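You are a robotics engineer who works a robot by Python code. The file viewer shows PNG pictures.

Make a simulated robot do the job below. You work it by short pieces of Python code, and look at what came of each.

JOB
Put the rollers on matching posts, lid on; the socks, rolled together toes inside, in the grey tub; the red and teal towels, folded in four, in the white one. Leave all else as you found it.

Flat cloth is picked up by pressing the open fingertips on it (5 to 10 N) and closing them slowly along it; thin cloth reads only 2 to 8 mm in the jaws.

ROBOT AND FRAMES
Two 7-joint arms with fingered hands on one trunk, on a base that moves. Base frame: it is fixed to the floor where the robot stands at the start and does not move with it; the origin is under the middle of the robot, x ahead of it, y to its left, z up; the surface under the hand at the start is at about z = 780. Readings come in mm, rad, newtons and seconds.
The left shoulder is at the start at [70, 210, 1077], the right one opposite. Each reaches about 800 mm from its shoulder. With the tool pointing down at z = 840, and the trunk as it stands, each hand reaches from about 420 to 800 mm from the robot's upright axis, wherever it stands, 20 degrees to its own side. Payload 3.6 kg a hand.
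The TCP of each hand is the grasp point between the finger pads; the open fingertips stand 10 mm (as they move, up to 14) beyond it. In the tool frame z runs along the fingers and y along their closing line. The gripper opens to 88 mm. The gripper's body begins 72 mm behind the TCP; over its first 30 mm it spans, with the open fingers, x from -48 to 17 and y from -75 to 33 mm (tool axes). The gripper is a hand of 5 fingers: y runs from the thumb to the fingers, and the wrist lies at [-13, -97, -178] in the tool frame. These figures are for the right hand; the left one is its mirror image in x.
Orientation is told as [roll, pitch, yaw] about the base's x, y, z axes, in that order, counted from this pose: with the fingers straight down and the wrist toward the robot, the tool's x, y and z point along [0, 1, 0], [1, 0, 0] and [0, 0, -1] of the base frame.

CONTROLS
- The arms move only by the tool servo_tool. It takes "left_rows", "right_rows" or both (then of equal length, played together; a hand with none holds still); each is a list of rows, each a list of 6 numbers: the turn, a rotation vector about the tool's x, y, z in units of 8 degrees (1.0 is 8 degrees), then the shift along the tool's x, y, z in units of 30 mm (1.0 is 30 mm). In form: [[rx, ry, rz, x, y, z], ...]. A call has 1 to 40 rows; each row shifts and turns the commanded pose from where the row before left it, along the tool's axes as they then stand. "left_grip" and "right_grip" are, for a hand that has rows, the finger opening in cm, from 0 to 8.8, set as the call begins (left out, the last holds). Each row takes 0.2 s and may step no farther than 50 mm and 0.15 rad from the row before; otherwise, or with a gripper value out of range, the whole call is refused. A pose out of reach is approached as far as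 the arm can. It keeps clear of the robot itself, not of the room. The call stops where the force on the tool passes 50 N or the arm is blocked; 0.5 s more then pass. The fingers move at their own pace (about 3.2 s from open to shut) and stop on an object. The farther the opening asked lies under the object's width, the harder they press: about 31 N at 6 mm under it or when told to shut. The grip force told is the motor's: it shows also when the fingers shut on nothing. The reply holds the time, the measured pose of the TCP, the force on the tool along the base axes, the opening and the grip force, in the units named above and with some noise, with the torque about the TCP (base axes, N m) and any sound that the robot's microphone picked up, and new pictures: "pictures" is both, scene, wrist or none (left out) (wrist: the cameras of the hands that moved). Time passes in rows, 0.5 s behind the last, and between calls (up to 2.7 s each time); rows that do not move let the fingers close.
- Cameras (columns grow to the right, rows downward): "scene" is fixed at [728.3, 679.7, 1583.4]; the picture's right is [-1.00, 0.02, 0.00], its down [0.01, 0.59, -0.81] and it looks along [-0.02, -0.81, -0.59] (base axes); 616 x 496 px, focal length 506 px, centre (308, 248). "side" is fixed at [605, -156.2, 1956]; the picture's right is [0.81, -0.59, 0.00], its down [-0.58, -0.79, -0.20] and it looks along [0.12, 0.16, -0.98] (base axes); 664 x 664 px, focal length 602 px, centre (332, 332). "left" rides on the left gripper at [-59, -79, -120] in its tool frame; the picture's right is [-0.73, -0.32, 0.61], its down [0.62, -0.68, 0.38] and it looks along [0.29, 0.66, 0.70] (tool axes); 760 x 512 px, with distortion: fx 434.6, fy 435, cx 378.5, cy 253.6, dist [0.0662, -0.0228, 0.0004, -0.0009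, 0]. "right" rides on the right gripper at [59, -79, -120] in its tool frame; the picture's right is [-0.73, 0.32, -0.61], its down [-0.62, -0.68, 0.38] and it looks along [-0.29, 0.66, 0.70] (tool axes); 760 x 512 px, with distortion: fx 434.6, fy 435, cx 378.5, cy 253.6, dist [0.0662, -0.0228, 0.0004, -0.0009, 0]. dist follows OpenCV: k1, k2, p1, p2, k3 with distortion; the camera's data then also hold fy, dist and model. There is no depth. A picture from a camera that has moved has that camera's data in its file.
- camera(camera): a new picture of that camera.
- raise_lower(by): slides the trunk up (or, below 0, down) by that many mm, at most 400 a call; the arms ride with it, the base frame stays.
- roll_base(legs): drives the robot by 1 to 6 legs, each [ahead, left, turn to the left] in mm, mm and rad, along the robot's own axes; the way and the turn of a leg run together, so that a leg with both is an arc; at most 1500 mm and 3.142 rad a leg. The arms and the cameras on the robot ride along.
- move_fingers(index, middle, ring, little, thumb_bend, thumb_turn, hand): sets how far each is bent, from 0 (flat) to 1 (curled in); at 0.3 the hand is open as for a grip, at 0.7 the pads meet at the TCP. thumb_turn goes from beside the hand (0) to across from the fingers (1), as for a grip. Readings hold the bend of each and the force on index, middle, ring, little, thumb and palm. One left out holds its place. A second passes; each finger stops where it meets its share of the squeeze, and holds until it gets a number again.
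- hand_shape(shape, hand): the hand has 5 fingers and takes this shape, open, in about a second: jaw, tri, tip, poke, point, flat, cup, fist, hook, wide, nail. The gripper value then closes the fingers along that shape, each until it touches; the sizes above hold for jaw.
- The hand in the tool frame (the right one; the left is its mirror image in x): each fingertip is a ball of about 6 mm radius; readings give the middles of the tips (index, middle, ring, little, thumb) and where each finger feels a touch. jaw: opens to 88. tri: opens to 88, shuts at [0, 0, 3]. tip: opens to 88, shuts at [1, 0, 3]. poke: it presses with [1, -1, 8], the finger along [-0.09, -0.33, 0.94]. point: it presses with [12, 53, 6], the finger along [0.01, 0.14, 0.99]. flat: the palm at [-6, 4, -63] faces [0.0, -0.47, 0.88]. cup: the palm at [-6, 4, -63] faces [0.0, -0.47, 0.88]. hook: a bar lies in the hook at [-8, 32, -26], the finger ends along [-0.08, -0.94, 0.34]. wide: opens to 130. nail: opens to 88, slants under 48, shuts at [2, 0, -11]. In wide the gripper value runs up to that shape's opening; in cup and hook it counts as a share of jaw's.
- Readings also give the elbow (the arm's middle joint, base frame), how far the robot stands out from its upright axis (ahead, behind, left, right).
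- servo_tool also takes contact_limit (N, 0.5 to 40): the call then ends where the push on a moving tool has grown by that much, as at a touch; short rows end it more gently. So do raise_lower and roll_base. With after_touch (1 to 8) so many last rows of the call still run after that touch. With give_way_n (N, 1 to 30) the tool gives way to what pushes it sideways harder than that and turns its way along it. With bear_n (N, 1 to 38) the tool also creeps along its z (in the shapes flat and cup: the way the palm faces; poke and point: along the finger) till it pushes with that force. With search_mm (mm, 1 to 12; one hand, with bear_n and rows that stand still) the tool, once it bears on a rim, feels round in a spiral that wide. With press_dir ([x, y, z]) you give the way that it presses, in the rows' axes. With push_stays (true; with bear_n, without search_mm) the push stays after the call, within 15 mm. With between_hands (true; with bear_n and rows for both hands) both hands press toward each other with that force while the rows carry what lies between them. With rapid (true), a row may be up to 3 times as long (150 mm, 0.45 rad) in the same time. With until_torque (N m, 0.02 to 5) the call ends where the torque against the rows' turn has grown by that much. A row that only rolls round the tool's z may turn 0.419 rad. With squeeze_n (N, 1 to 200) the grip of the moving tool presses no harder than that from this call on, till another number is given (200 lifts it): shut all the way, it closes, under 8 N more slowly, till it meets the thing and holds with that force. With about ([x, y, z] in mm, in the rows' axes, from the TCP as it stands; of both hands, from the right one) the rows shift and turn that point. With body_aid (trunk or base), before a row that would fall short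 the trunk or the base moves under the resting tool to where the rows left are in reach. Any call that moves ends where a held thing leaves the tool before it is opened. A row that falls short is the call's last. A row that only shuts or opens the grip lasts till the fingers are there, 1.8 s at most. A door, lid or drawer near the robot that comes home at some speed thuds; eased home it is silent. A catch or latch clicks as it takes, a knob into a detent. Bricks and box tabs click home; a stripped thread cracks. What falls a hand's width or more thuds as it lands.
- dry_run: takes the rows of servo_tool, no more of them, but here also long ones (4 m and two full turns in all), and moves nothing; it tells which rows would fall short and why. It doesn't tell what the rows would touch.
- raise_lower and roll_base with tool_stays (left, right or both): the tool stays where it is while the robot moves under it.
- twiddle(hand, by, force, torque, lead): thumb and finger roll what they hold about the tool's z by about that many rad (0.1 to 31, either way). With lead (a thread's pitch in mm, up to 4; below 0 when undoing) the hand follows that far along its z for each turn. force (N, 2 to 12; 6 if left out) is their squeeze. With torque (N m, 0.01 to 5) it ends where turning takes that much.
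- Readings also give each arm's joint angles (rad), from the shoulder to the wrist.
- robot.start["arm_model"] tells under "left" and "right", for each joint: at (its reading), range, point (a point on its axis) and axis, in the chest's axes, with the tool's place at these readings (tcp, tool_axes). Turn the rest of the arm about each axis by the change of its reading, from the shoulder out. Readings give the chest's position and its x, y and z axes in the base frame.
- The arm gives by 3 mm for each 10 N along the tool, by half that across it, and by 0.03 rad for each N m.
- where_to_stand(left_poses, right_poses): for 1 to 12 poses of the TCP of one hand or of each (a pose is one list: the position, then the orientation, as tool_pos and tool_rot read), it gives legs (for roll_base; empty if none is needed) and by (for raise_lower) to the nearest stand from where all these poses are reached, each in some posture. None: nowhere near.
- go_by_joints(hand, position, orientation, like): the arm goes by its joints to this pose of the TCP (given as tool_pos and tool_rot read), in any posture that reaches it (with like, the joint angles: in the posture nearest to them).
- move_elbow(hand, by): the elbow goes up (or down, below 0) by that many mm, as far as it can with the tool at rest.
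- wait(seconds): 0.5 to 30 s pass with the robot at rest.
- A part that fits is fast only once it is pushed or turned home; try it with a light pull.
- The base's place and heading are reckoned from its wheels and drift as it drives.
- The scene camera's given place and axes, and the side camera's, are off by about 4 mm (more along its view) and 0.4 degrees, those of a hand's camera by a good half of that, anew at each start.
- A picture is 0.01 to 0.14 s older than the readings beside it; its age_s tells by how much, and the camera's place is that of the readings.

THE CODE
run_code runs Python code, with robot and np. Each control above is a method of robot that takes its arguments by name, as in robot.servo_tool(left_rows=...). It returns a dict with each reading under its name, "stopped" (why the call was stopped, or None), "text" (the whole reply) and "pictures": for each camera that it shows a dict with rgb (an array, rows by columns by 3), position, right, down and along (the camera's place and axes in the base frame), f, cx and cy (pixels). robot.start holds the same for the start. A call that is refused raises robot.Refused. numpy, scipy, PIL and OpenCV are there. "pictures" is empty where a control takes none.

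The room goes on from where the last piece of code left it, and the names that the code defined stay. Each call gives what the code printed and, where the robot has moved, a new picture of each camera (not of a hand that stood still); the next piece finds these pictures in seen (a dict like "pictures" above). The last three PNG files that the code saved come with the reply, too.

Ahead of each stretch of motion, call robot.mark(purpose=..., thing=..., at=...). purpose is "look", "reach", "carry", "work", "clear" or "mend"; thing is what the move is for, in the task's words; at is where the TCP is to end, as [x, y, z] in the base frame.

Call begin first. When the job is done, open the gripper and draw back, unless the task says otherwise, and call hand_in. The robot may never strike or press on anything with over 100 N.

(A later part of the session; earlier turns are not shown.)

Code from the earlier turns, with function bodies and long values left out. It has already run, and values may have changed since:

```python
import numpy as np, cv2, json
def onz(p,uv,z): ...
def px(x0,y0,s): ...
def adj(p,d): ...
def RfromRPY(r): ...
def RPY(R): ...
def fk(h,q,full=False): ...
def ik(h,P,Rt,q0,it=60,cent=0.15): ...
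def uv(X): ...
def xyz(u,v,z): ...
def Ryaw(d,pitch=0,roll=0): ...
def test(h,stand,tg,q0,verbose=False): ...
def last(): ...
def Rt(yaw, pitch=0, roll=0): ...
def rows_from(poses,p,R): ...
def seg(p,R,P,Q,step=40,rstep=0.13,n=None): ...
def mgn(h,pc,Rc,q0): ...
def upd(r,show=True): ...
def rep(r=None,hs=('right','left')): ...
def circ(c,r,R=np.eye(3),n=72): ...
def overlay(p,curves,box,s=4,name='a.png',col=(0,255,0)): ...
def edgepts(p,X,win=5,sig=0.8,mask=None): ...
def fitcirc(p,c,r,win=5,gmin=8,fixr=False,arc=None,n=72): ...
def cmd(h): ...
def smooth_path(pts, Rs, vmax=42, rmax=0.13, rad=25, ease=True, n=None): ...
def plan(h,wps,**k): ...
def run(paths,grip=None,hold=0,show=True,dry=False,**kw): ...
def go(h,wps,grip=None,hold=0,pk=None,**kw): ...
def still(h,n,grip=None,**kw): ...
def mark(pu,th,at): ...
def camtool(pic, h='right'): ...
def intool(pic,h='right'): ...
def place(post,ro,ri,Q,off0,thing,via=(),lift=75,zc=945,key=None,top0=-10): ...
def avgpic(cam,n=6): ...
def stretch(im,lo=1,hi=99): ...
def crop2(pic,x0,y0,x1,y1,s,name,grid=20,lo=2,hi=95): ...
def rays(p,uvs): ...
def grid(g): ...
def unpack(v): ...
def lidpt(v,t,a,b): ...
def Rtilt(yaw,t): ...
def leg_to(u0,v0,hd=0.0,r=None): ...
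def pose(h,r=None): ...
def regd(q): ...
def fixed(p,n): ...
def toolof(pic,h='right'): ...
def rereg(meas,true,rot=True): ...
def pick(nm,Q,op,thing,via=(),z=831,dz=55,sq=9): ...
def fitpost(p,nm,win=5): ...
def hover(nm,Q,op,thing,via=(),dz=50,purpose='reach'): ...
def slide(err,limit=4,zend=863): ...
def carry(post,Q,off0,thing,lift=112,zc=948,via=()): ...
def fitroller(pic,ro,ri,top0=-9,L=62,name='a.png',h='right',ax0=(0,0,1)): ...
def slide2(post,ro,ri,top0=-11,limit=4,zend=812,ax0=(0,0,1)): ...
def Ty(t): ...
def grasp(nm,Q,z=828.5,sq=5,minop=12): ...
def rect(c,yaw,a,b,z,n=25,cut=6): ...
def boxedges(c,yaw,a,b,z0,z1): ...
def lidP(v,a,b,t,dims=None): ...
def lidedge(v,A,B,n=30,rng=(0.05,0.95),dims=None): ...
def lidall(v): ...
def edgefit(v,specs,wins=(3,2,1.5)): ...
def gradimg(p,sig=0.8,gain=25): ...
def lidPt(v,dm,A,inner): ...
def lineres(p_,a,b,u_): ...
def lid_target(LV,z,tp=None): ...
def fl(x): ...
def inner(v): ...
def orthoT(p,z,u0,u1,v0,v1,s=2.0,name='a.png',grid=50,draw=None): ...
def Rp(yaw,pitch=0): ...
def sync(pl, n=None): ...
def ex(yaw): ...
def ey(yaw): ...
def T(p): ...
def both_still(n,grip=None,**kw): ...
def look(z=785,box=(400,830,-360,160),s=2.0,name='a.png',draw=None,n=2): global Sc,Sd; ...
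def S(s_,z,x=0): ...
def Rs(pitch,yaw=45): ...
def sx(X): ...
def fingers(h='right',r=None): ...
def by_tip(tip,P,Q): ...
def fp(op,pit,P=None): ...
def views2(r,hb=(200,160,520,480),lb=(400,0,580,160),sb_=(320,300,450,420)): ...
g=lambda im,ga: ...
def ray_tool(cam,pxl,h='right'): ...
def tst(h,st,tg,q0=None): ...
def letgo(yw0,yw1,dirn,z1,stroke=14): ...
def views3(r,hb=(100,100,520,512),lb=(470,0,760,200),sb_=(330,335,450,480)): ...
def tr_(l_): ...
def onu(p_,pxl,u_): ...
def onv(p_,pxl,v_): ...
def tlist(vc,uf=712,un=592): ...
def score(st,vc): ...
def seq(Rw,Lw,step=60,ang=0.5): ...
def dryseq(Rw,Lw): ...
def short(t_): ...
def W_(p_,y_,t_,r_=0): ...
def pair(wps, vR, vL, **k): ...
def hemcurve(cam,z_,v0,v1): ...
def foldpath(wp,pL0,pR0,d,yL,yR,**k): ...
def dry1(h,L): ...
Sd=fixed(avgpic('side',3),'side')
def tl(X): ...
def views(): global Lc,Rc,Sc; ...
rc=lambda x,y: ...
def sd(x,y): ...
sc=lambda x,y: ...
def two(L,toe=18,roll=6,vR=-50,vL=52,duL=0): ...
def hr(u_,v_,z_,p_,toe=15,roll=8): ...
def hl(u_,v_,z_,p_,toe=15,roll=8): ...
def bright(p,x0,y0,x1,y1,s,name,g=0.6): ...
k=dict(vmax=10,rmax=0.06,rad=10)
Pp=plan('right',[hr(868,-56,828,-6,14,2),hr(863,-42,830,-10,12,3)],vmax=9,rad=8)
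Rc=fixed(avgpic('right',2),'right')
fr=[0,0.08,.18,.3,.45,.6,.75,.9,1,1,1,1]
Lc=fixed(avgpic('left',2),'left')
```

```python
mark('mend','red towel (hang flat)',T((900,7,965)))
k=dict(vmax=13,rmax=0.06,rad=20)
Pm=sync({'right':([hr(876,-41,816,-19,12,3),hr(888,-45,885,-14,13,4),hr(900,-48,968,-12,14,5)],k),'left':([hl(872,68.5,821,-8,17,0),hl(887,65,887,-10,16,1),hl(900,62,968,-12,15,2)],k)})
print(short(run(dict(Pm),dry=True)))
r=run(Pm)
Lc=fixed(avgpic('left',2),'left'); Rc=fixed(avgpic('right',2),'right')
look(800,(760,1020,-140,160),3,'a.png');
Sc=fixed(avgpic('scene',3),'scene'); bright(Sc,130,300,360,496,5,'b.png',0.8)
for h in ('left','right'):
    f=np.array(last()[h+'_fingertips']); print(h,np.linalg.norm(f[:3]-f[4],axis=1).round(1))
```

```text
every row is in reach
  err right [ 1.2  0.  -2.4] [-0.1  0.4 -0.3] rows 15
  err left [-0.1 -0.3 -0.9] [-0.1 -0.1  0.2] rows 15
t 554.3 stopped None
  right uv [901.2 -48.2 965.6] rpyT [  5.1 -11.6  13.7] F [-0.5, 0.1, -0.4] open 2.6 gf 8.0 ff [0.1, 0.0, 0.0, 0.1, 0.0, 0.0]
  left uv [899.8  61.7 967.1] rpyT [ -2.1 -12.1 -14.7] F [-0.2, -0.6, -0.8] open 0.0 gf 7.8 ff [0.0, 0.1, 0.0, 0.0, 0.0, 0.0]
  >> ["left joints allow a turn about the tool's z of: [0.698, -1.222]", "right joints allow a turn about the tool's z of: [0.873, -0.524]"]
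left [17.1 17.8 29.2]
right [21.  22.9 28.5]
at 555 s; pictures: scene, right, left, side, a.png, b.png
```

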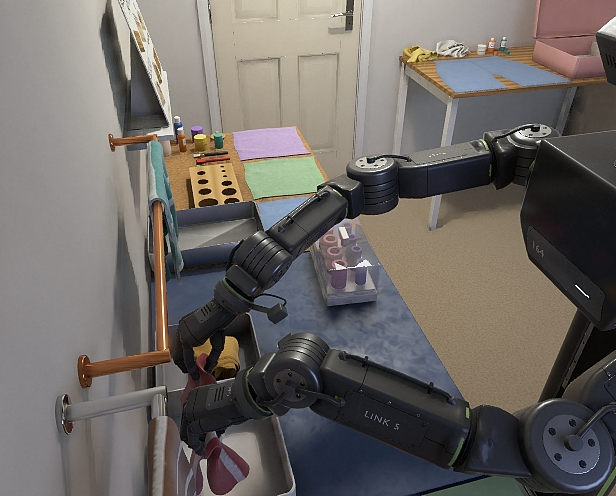

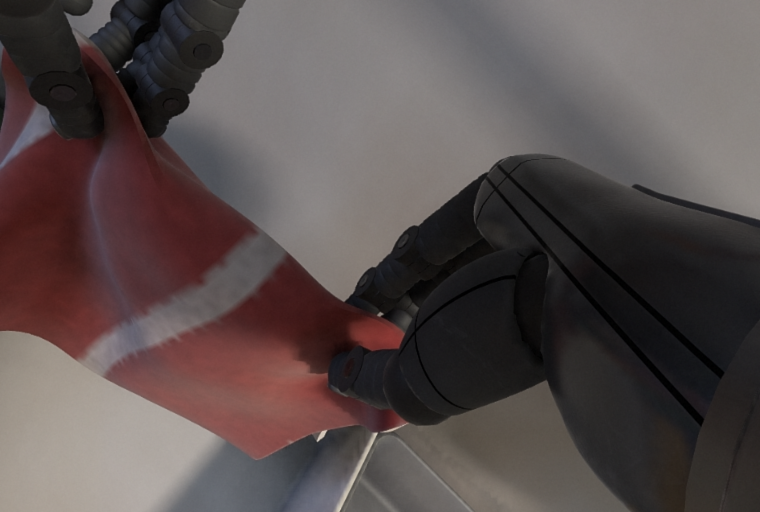

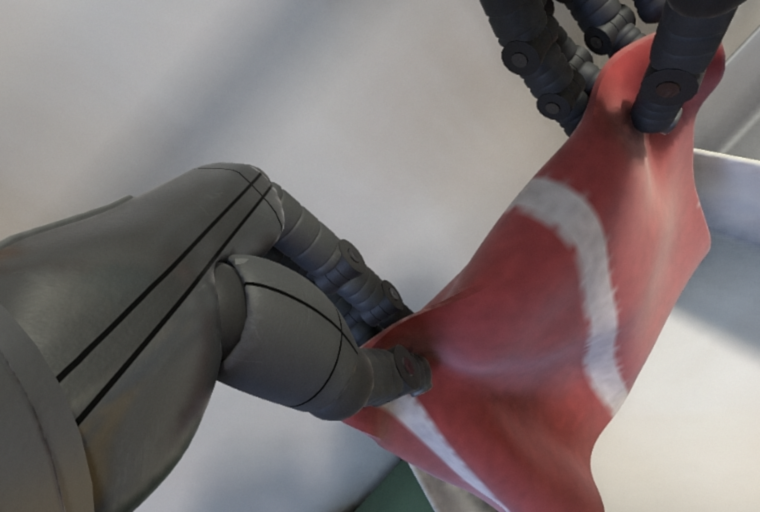

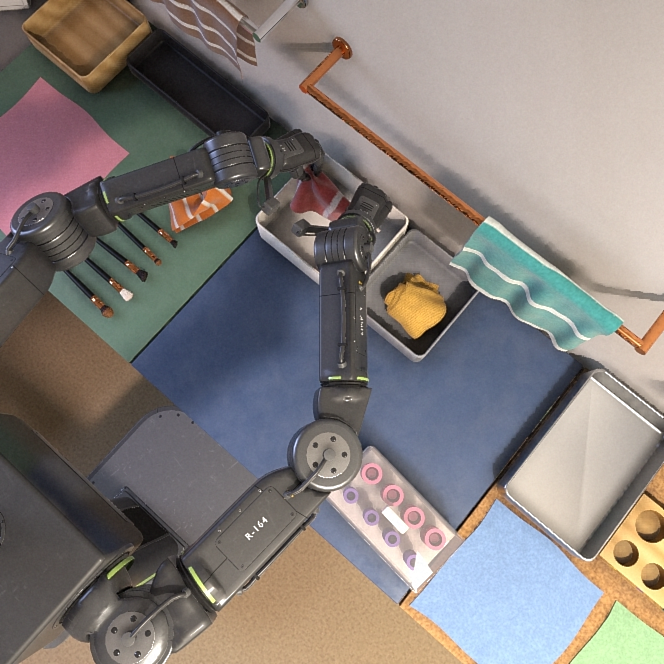

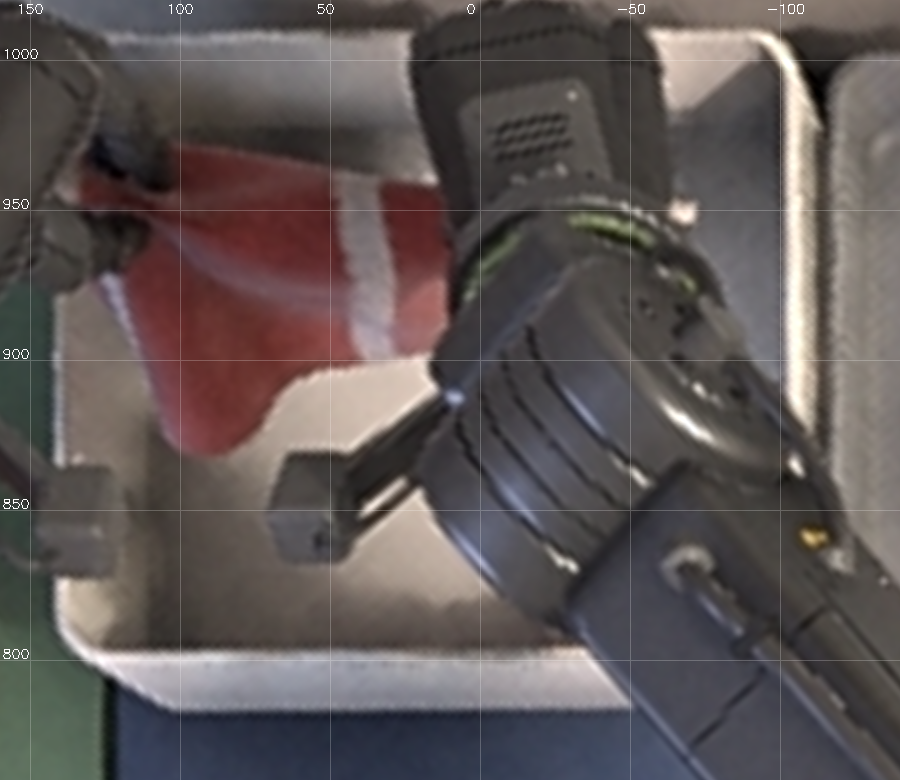

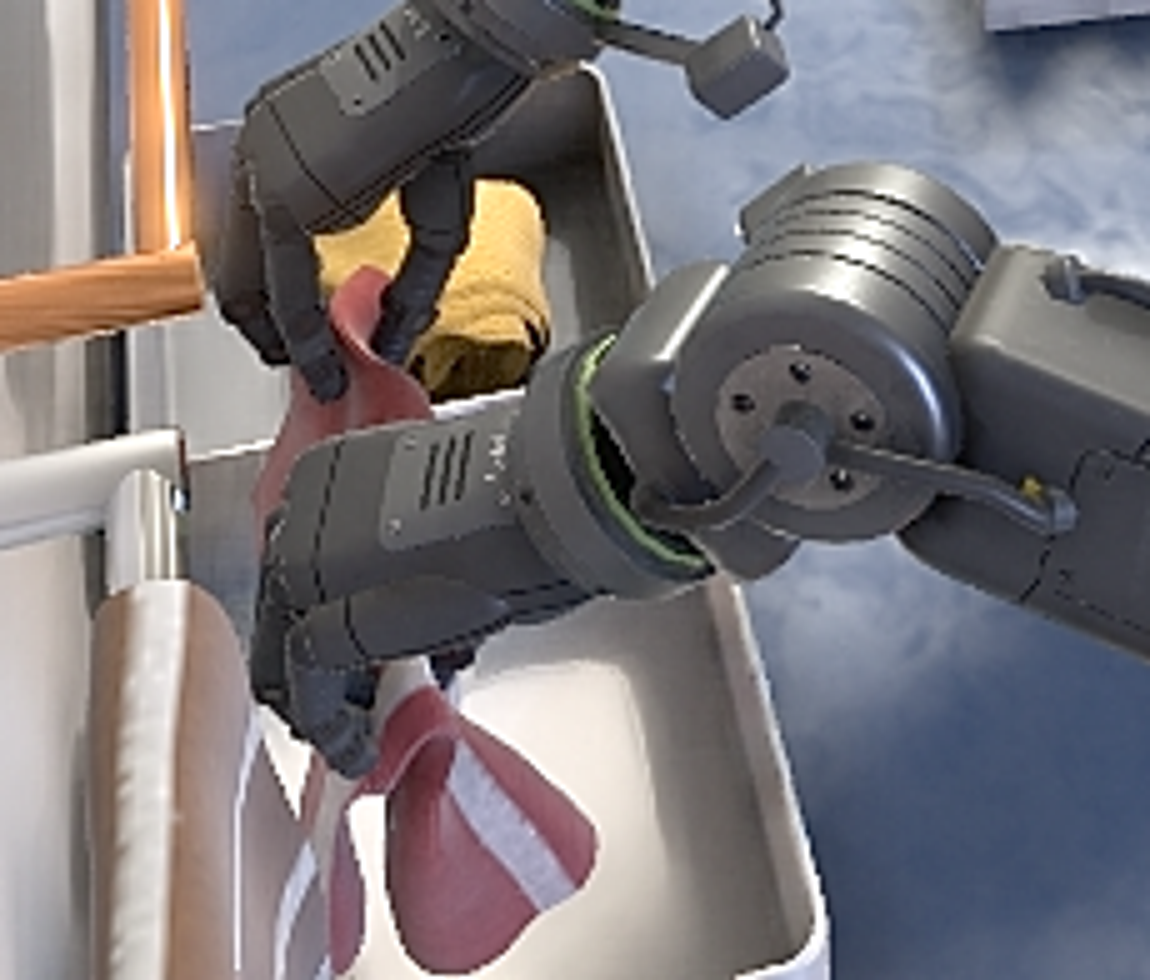

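```python
mark('carry','red towel',T((953,12,935)))
k=dict(vmax=13,rmax=0.08,rad=20)
Pm=sync({'right':([hr(955,-42,944,-38,14,5)],k),'left':([hl(955,67,932,-40,15,3)],k)})
print(short(run(dict(Pm),dry=True)))
r=run(Pm)
Lc=fixed(avgpic('left',2),'left'); Rc=fixed(avgpic('right',2),'right')
look(800,(760,1020,-140,160),3,'a.png');
Sc=fixed(avgpic('scene',3),'scene'); bright(Sc,130,300,360,496,5,'b.png',0.8)
```

```text
every row is in reach
  err right [ 1.1  0.4 -3.3] [-0.1  0.6 -0.2] rows 8
  err left [ 0.4  0.4 -0.9] [0.1 0.  0.1] rows 8
t 557.2 stopped None
  right uv [956.2 -41.9 940.7] rpyT [  5.3 -37.5  13.7] F [-1.8, -1.1, 0.9] open 3.3 gf 7.4 ff [0.1, 0.0, 0.0, 0.1, 0.0, 0.1]
  left uv [955.5  67.3 931.1] rpyT [ -2.9 -40.  -14.9] F [-0.9, -0.2, 0.0] open 0.0 gf 8.1 ff [0.0, 0.0, 0.1, 0.0, 0.0, 0.1]
  >> ["left joints allow a turn about the tool's z of: [0.0, -1.396]", "right joints allow a turn about the tool's z of: [0.873, -0.524]"]
at 557 s; pictures: scene, right, left, side, a.png, b.png
```

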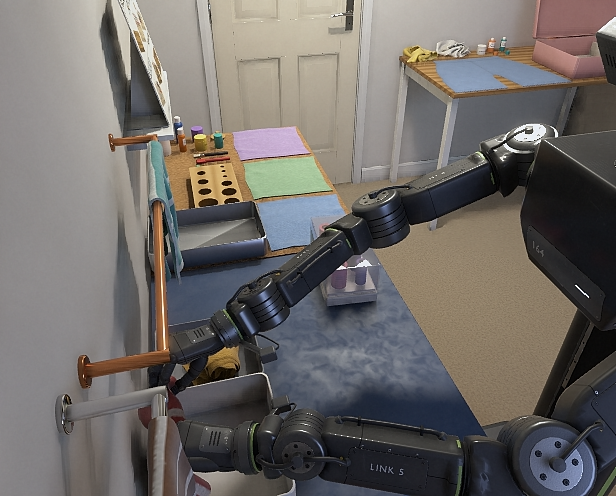

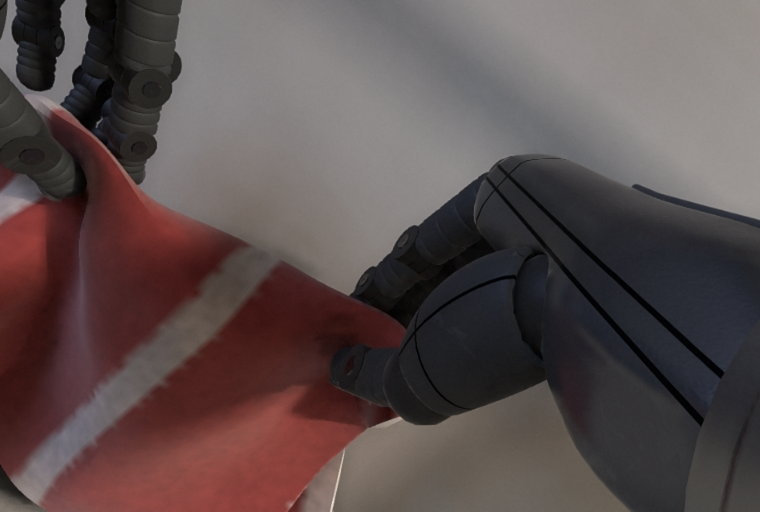

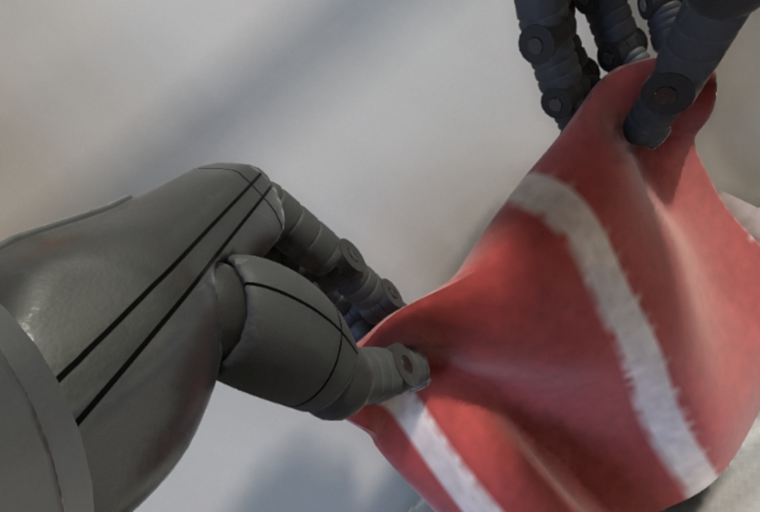

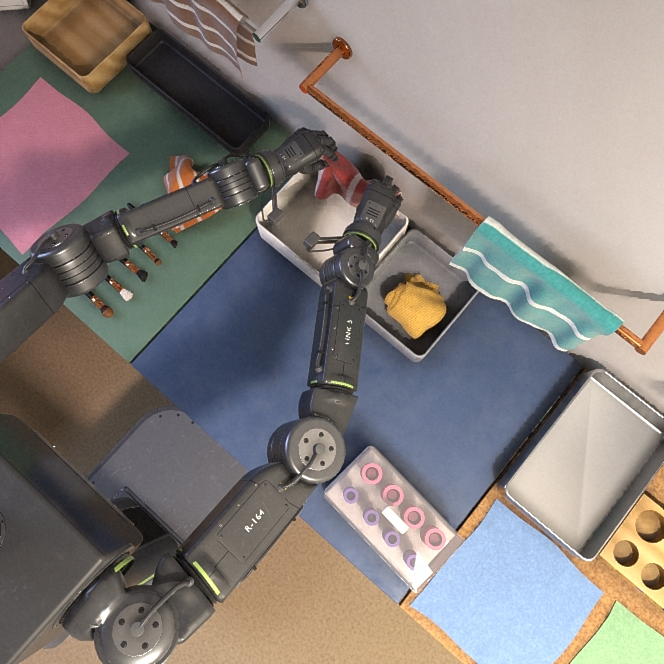

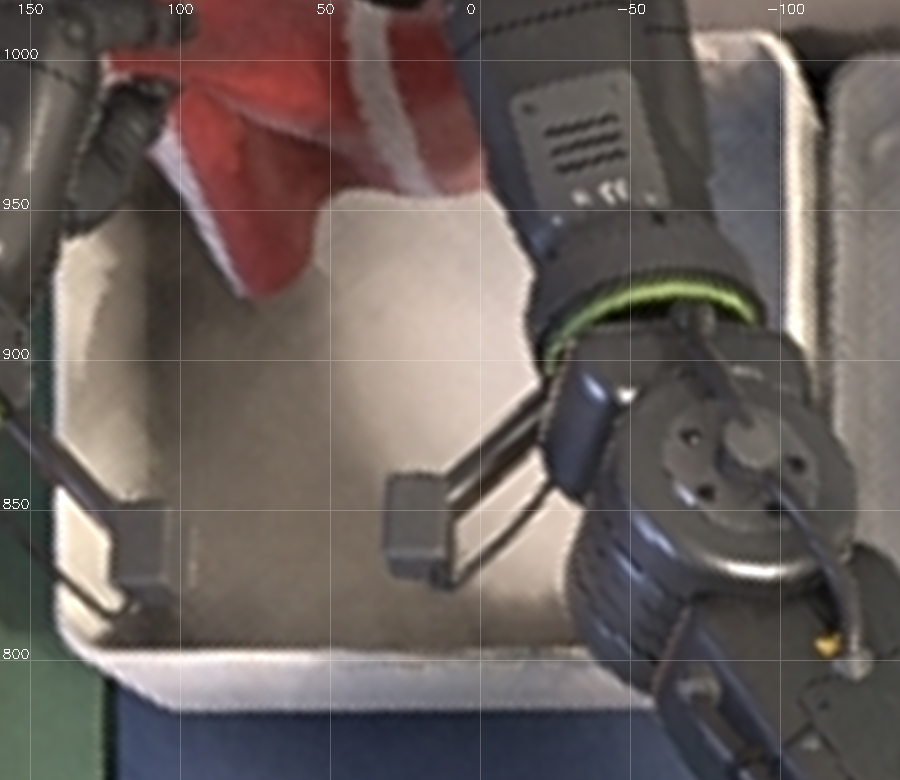

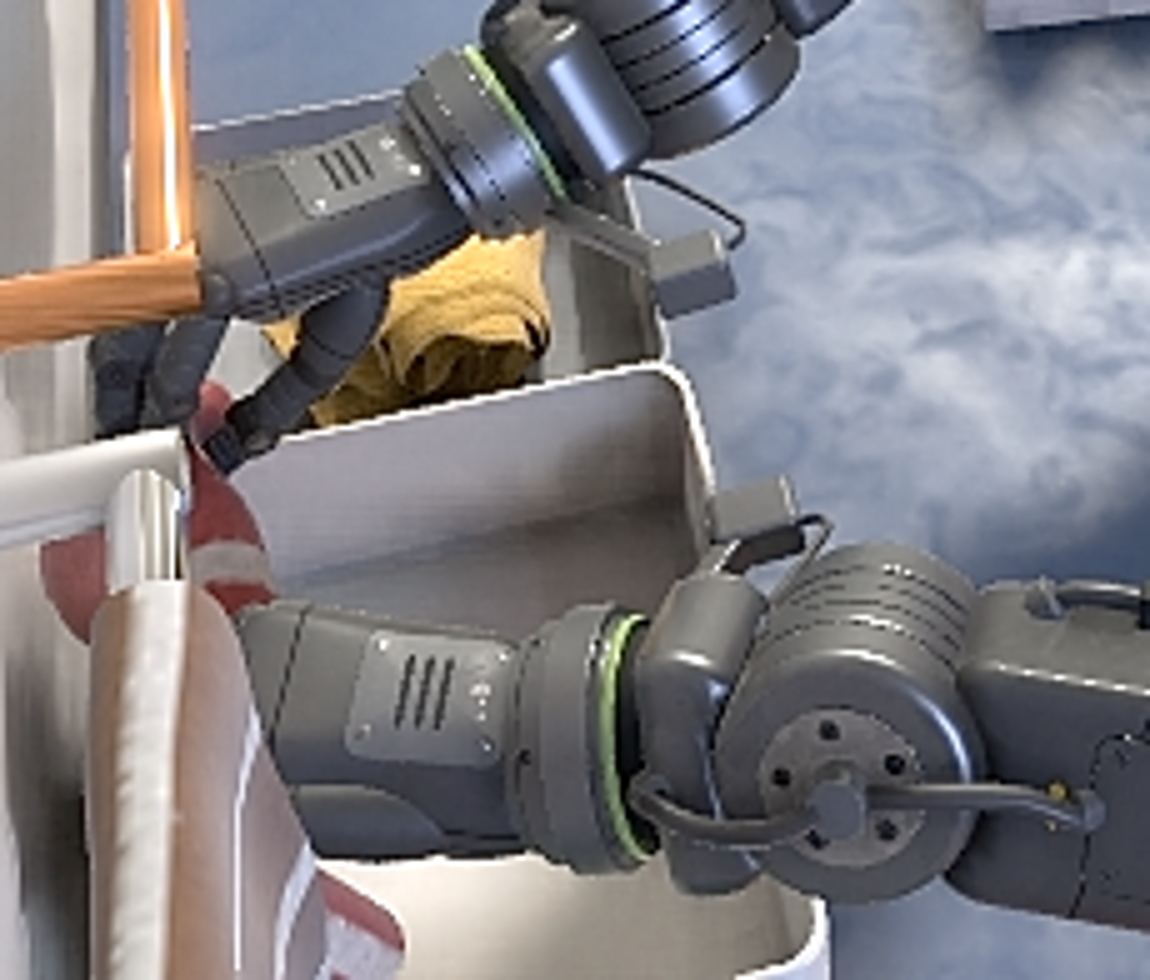

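```python
for nm,l_ in [('stripe bottom L/R',[(Lc,(703,486)),(Rc,(27,492))]),('stripe bottom L/S',[(Lc,(703,486)),(Sd,sd(430,193))]),('lobe',[(Sc,sc(402,945)),(Sd,sd(255,297))]),('lobe b',[(Sc,sc(375,975)),(Sd,sd(240,295))])]:
    X,e=tr_(l_); print(nm,X,e)
```

```text
stripe bottom L/R [950.9  17.3 811.7] [[-1.0, -0.7], [-0.8, 0.9]]
stripe bottom L/S [954.   15.6 806.8] [[3.2, 0.6], [-0.1, -0.5]]
lobe [911.   65.5 830.1] [[-0.2, -0.0], [-0.1, 0.1]]
lobe b [916.9  71.4 825. ] [[2.1, 0.3], [1.3, -0.9]]
at 557 s; pictures: none, as the robot has not moved
```

```python
mark('carry','red towel',T((838,7,812)))
k=dict(vmax=12,rmax=0.075,rad=12)
Lr=[(954,-38,918,-37),(945,-41,908,-33),(905,-46,892,-18),(862,-48,872,2),(820,-48,852,17),(826,-48,830,13),(838,-48,812,8)]
Ll=[(954,71,906,-39),(945,68,898,-35),(905,63,886,-18),(862,61,870,2),(820,61,852,17),(826,61,830,13),(838,61,813,8)]
Pm=sync({'right':([hr(*w,14,5) for w in Lr],k),'left':([hl(*w,15,3) for w in Ll],k)})
print(short(run(dict(Pm),dry=True)),len(Pm['left']))
r=run(Pm,contact_limit=5)
Lc=fixed(avgpic('left',2),'left'); Rc=fixed(avgpic('right',2),'right')
look(800,(760,1020,-140,160),3,'a.png');
Sc=fixed(avgpic('scene',3),'scene'); bright(Sc,130,300,360,496,5,'b.png',0.8)
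```

```text
every row is in reach 21
  err right [-0.3  0.8 -0.1] [-0.1  0.4 -0.1] rows 21
  err left [-0.3 -0.1  0.4] [ 0.1  0.  -0.2] rows 21
t 566.5 stopped None
  right uv [837.9 -47.1 811.9] rpyT [ 5.1  8.4 14. ] F [-1.8, 1.5, 4.6] open 2.6 gf 6.9 ff [0.0, 0.1, 0.1, 0.0, 0.0, 0.0]
  left uv [837.6  61.  813.4] rpyT [ -2.9   8.  -15.2] F [-1.4, -1.1, 3.5] open 0.0 gf 8.0 ff [0.1, 0.0, 0.0, 0.0, 0.0, 0.1]
  >> ["left joints allow a turn about the tool's z of: [0.524, -0.873]", "right joints allow a turn about the tool's z of: [0.524, -0.349]"]
at 567 s; pictures: scene, right, left, side, a.png, b.png
```

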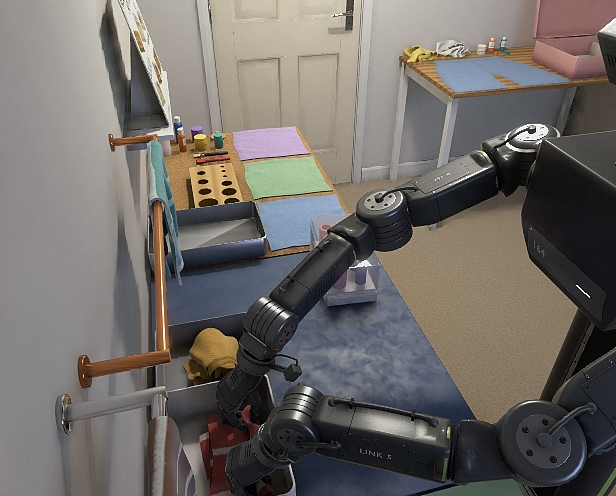

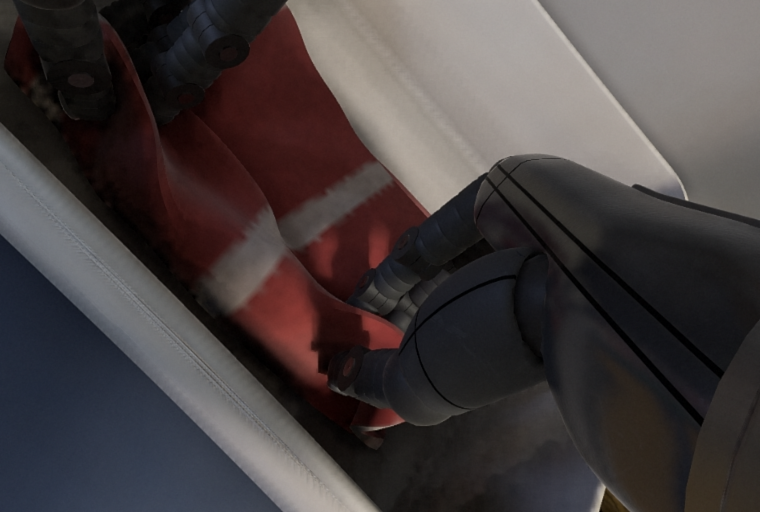

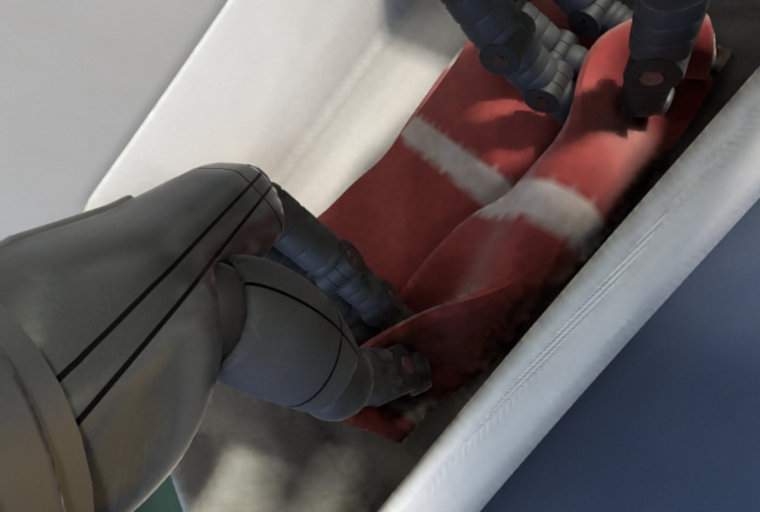

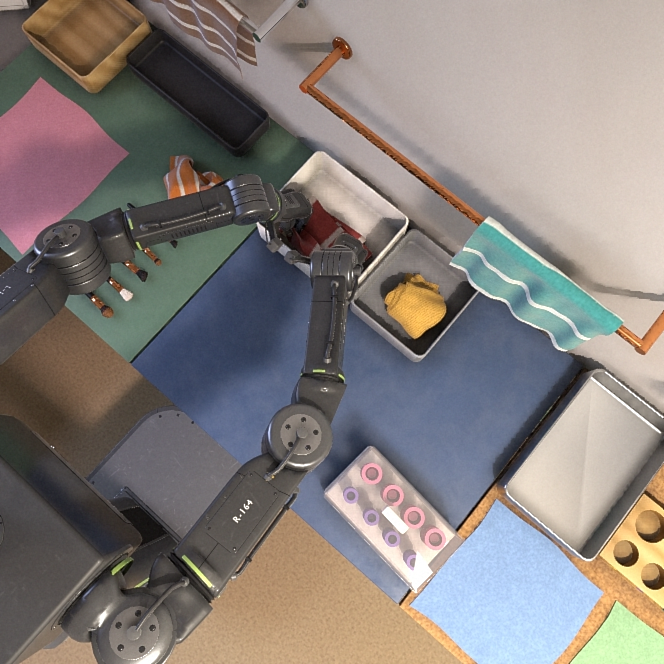

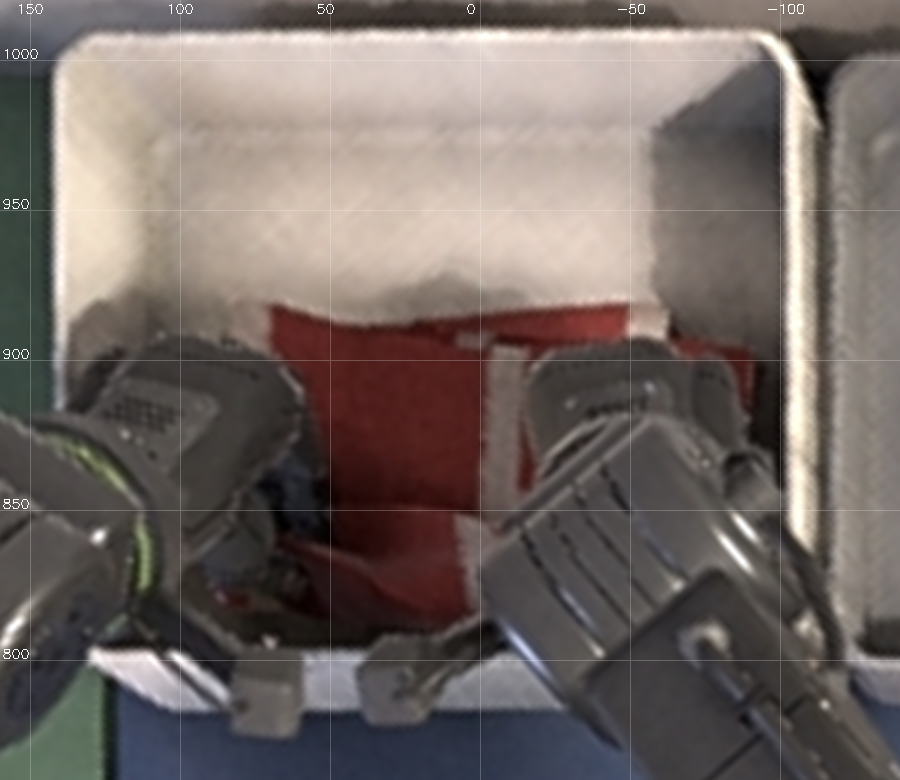

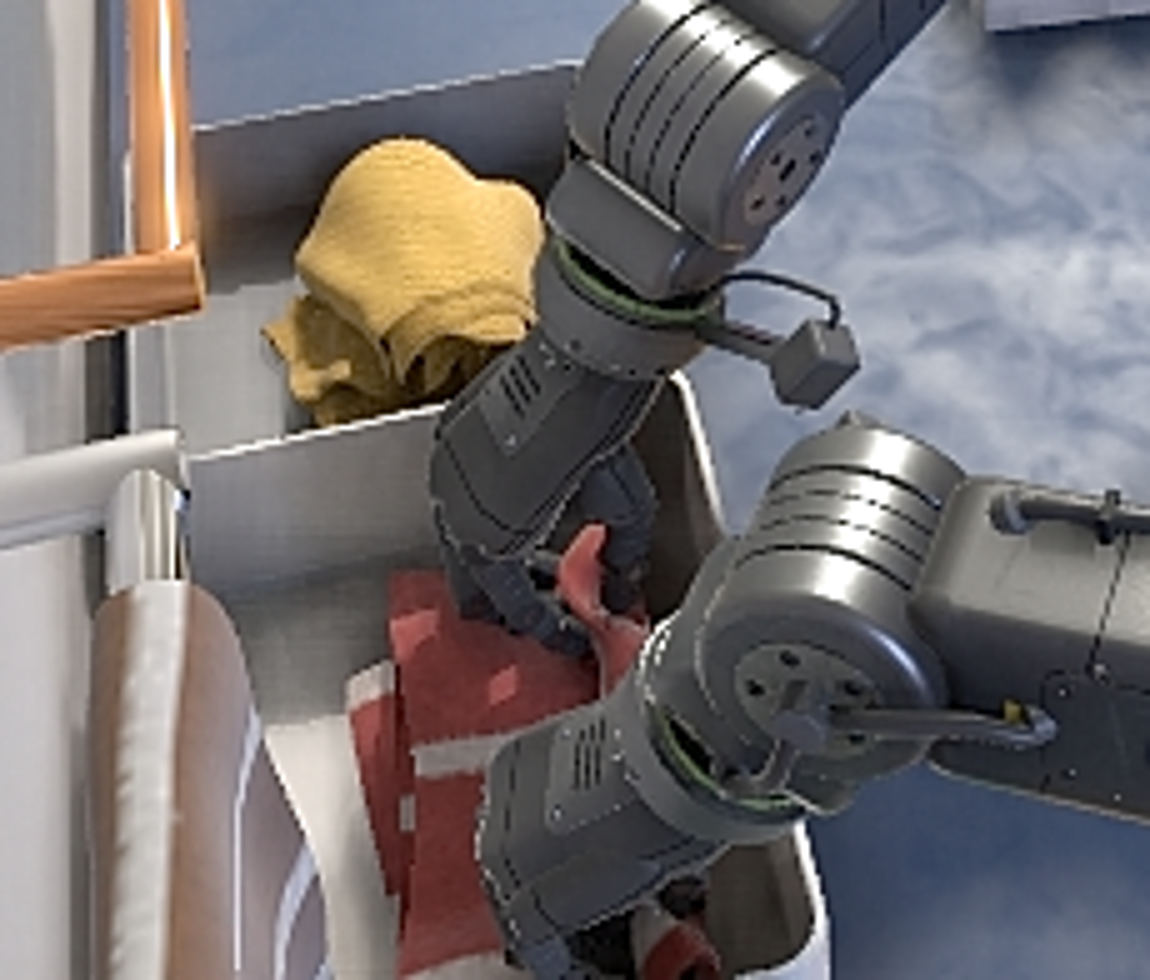

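```python
mark('carry','red towel',T((872,7,812)))
k=dict(vmax=7,rmax=0.05,rad=12)
r=run(sync({'right':([hr(872,-46,810,2,14,5)],k),'left':([hl(872,62,812,2,15,3)],k)}),contact_limit=14)
mark('clear','red towel',T((866,7,875)))
fr=np.linspace(0,1,8)[1:]
ps={'right':[hr(872-6*f,-46,810+16*f,2+2*f,14,5) for f in fr],'left':[hl(872-6*f,62,812+16*f,2+2*f,15,3) for f in fr]}
ps['right']+=[hr(866,-46,826+z_,4,14,5) for z_ in (6,16,28,40,50,55)]; ps['left']+=[hl(866,62,828+z_,4,15,3) for z_ in (6,16,28,40,50,55)]
r=run(ps,grip=62)
look(800,(760,1020,-140,160),3,'a.png');
Sc=fixed(avgpic('scene',3),'scene'); bright(Sc,130,300,360,496,5,'b.png',0.8)
```

```text
err right [-1.5  0.4 -0.2] [ 0.1  0.3 -0.1] rows 7
  err left [ 0.7 -0.3 -0. ] [ 0.1 -0.1 -0.2] rows 7
t 568.9 stopped None
  right uv [870.7 -45.2 809.8] rpyT [ 5.2  2.2 14. ] F [-1.3, 0.8, 6.9] open 3.0 gf 7.7 ff [0.1, 0.1, 0.0, 0.0, 0.1, 0.0]
  left uv [872.6  61.5 812. ] rpyT [ -2.9   1.9 -15.2] F [-2.0, -1.2, 4.0] open 0.0 gf 7.7 ff [0.0, 0.0, 0.0, 0.0, 0.0, 0.1]
  >> ["left joints allow a turn about the tool's z of: [0.175, -0.698]", "right joints allow a turn about the tool's z of: [0.175, 0.0]"]
  err right [ 1.3  0.7 -2.8] [-0.2  0.5 -0.3] rows 13
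  err left [ 0.6 -0.  -1.4] [ 0.1 -0.3 -0.2] rows 13
t 571.9 stopped None
  right uv [867.4 -45.6 878.2] rpyT [ 5.1  4.5 13.7] F [-0.1, -0.1, -0.3] open 60.7 gf 0.1 ff [0.1, 0.1, 0.0, 0.0, 0.0, 0.0]
  left uv [866.6  61.8 881.6] rpyT [ -2.9   3.7 -15.2] F [-0.3, -0.5, -0.4] open 61.7 gf 0.0 ff [0.0, 0.0, 0.0, 0.0, 0.0, 0.0]
  >> ["left joints allow a turn about the tool's z of: [0.524, -1.047]", "right joints allow a turn about the tool's z of: [0.524, -0.349]"]
at 572 s; pictures: scene, right, left, side, a.png, b.png
```

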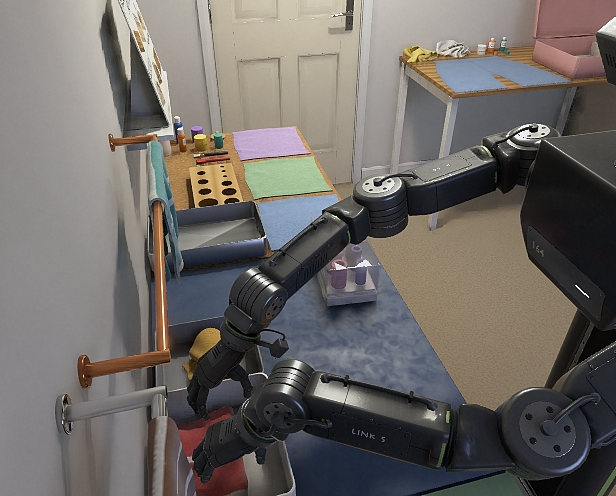

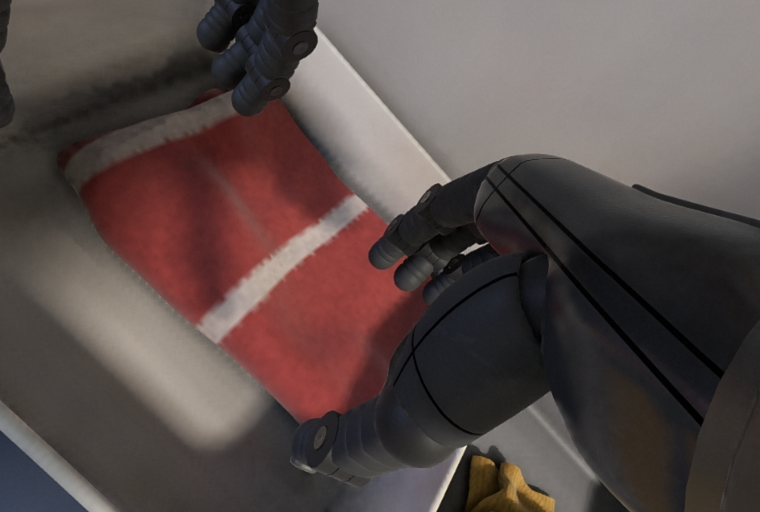

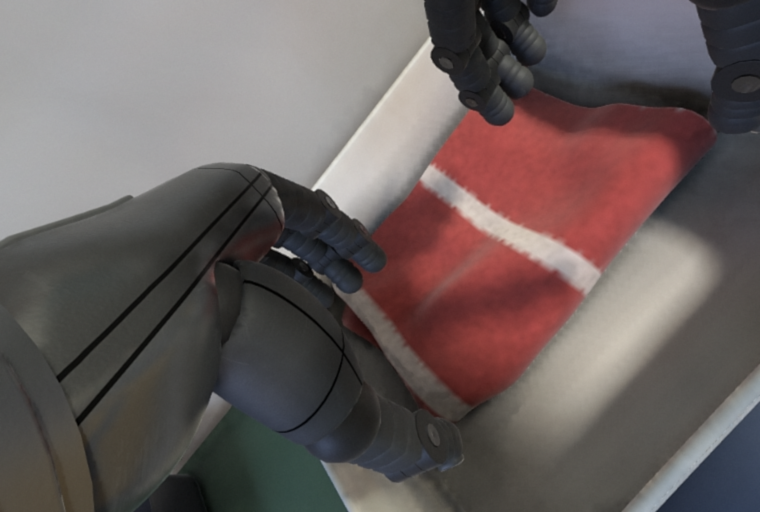

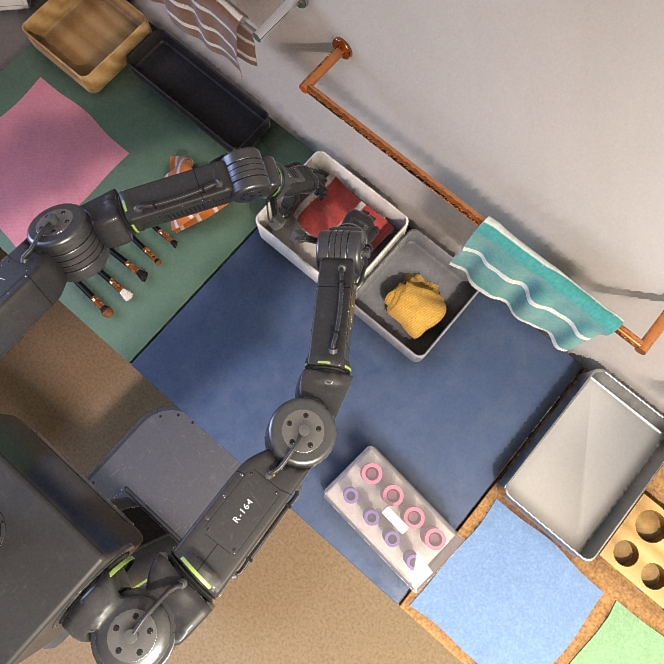

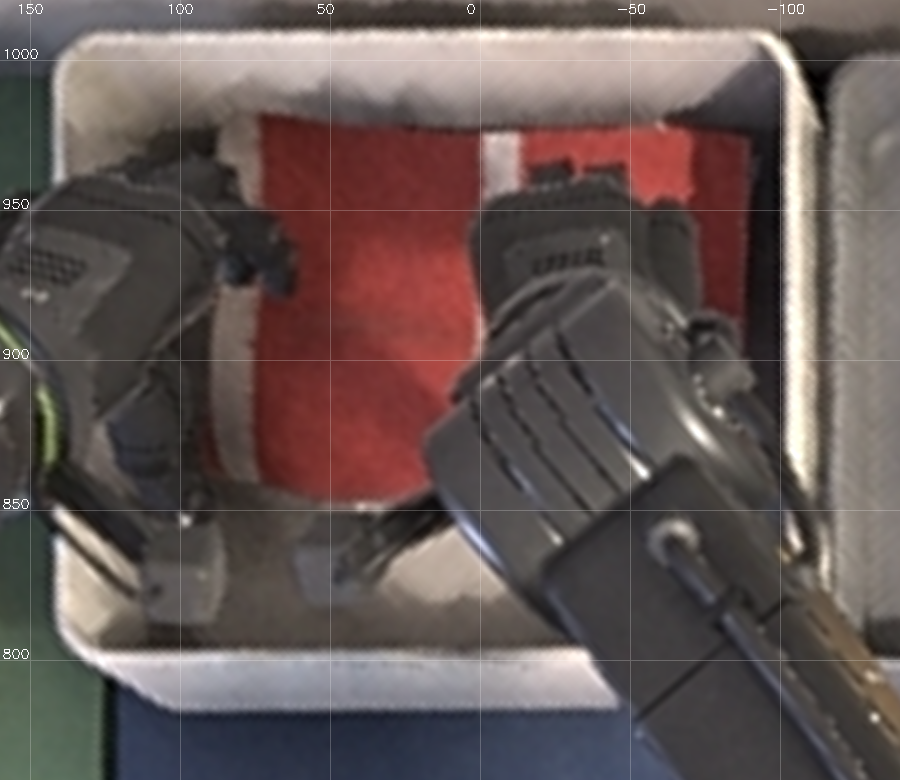

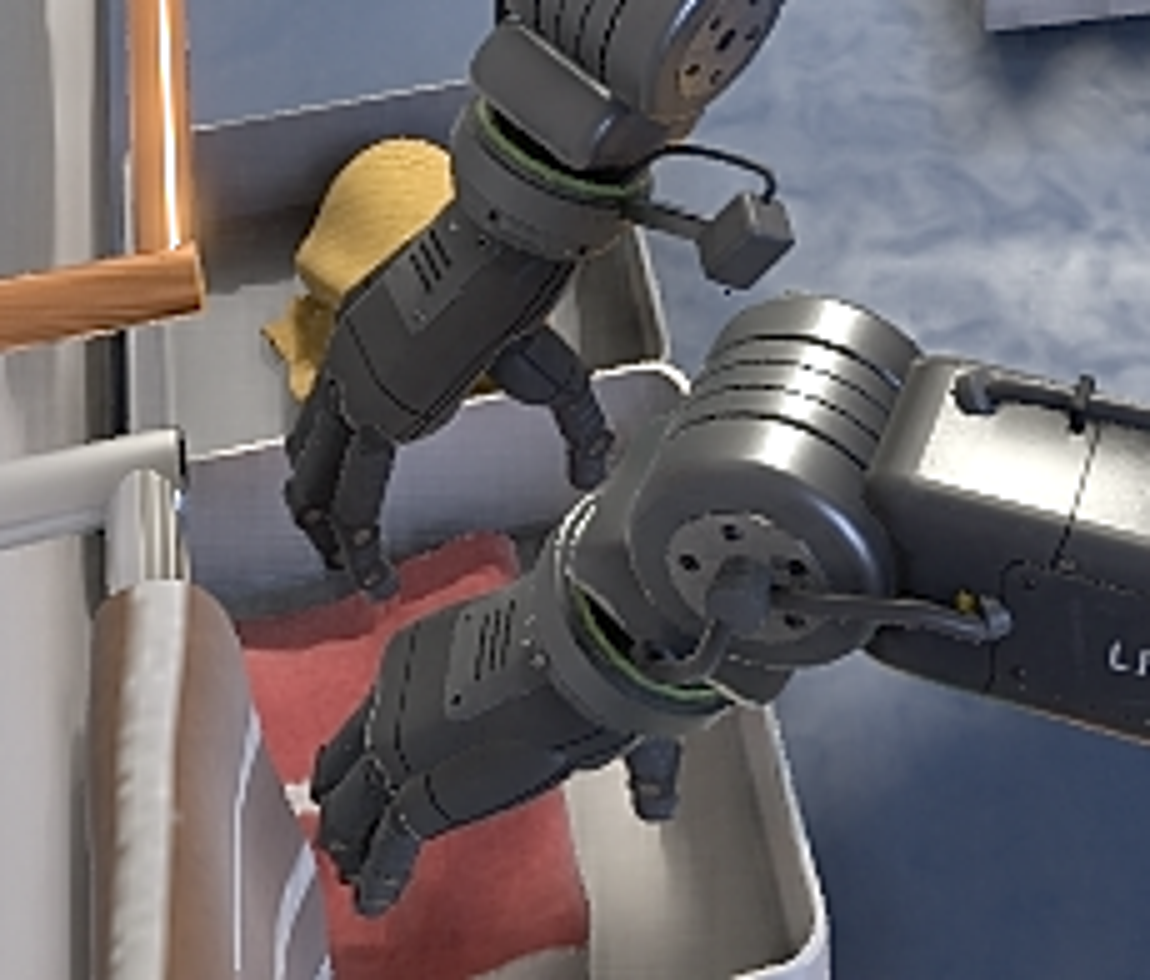

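```python
Sd=fixed(avgpic('side',4),'side'); Sc=fixed(avgpic('scene',4),'scene')
crop2(Sd,435,200,655,370,5,'a.png')
crop2(Sc,120,125,210,295,6,'b.png')
for px in [(488,218),(623,319)]: print(uv(onz(Sd,px,1168)).round(1))
print(last()['robot x, y, heading'],last()['chest position'], uv(np.r_[last()['robot x, y, heading'][:2],0]))
```

```text
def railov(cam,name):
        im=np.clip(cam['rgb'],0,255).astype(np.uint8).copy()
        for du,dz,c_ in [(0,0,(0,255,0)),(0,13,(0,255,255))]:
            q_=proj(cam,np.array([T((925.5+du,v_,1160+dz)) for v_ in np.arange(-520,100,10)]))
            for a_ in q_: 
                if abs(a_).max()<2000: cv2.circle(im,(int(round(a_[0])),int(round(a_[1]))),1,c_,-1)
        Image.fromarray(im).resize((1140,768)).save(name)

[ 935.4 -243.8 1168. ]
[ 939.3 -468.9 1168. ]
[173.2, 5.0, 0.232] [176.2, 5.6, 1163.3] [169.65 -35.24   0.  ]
at 572 s; pictures: a.png, b.png
```

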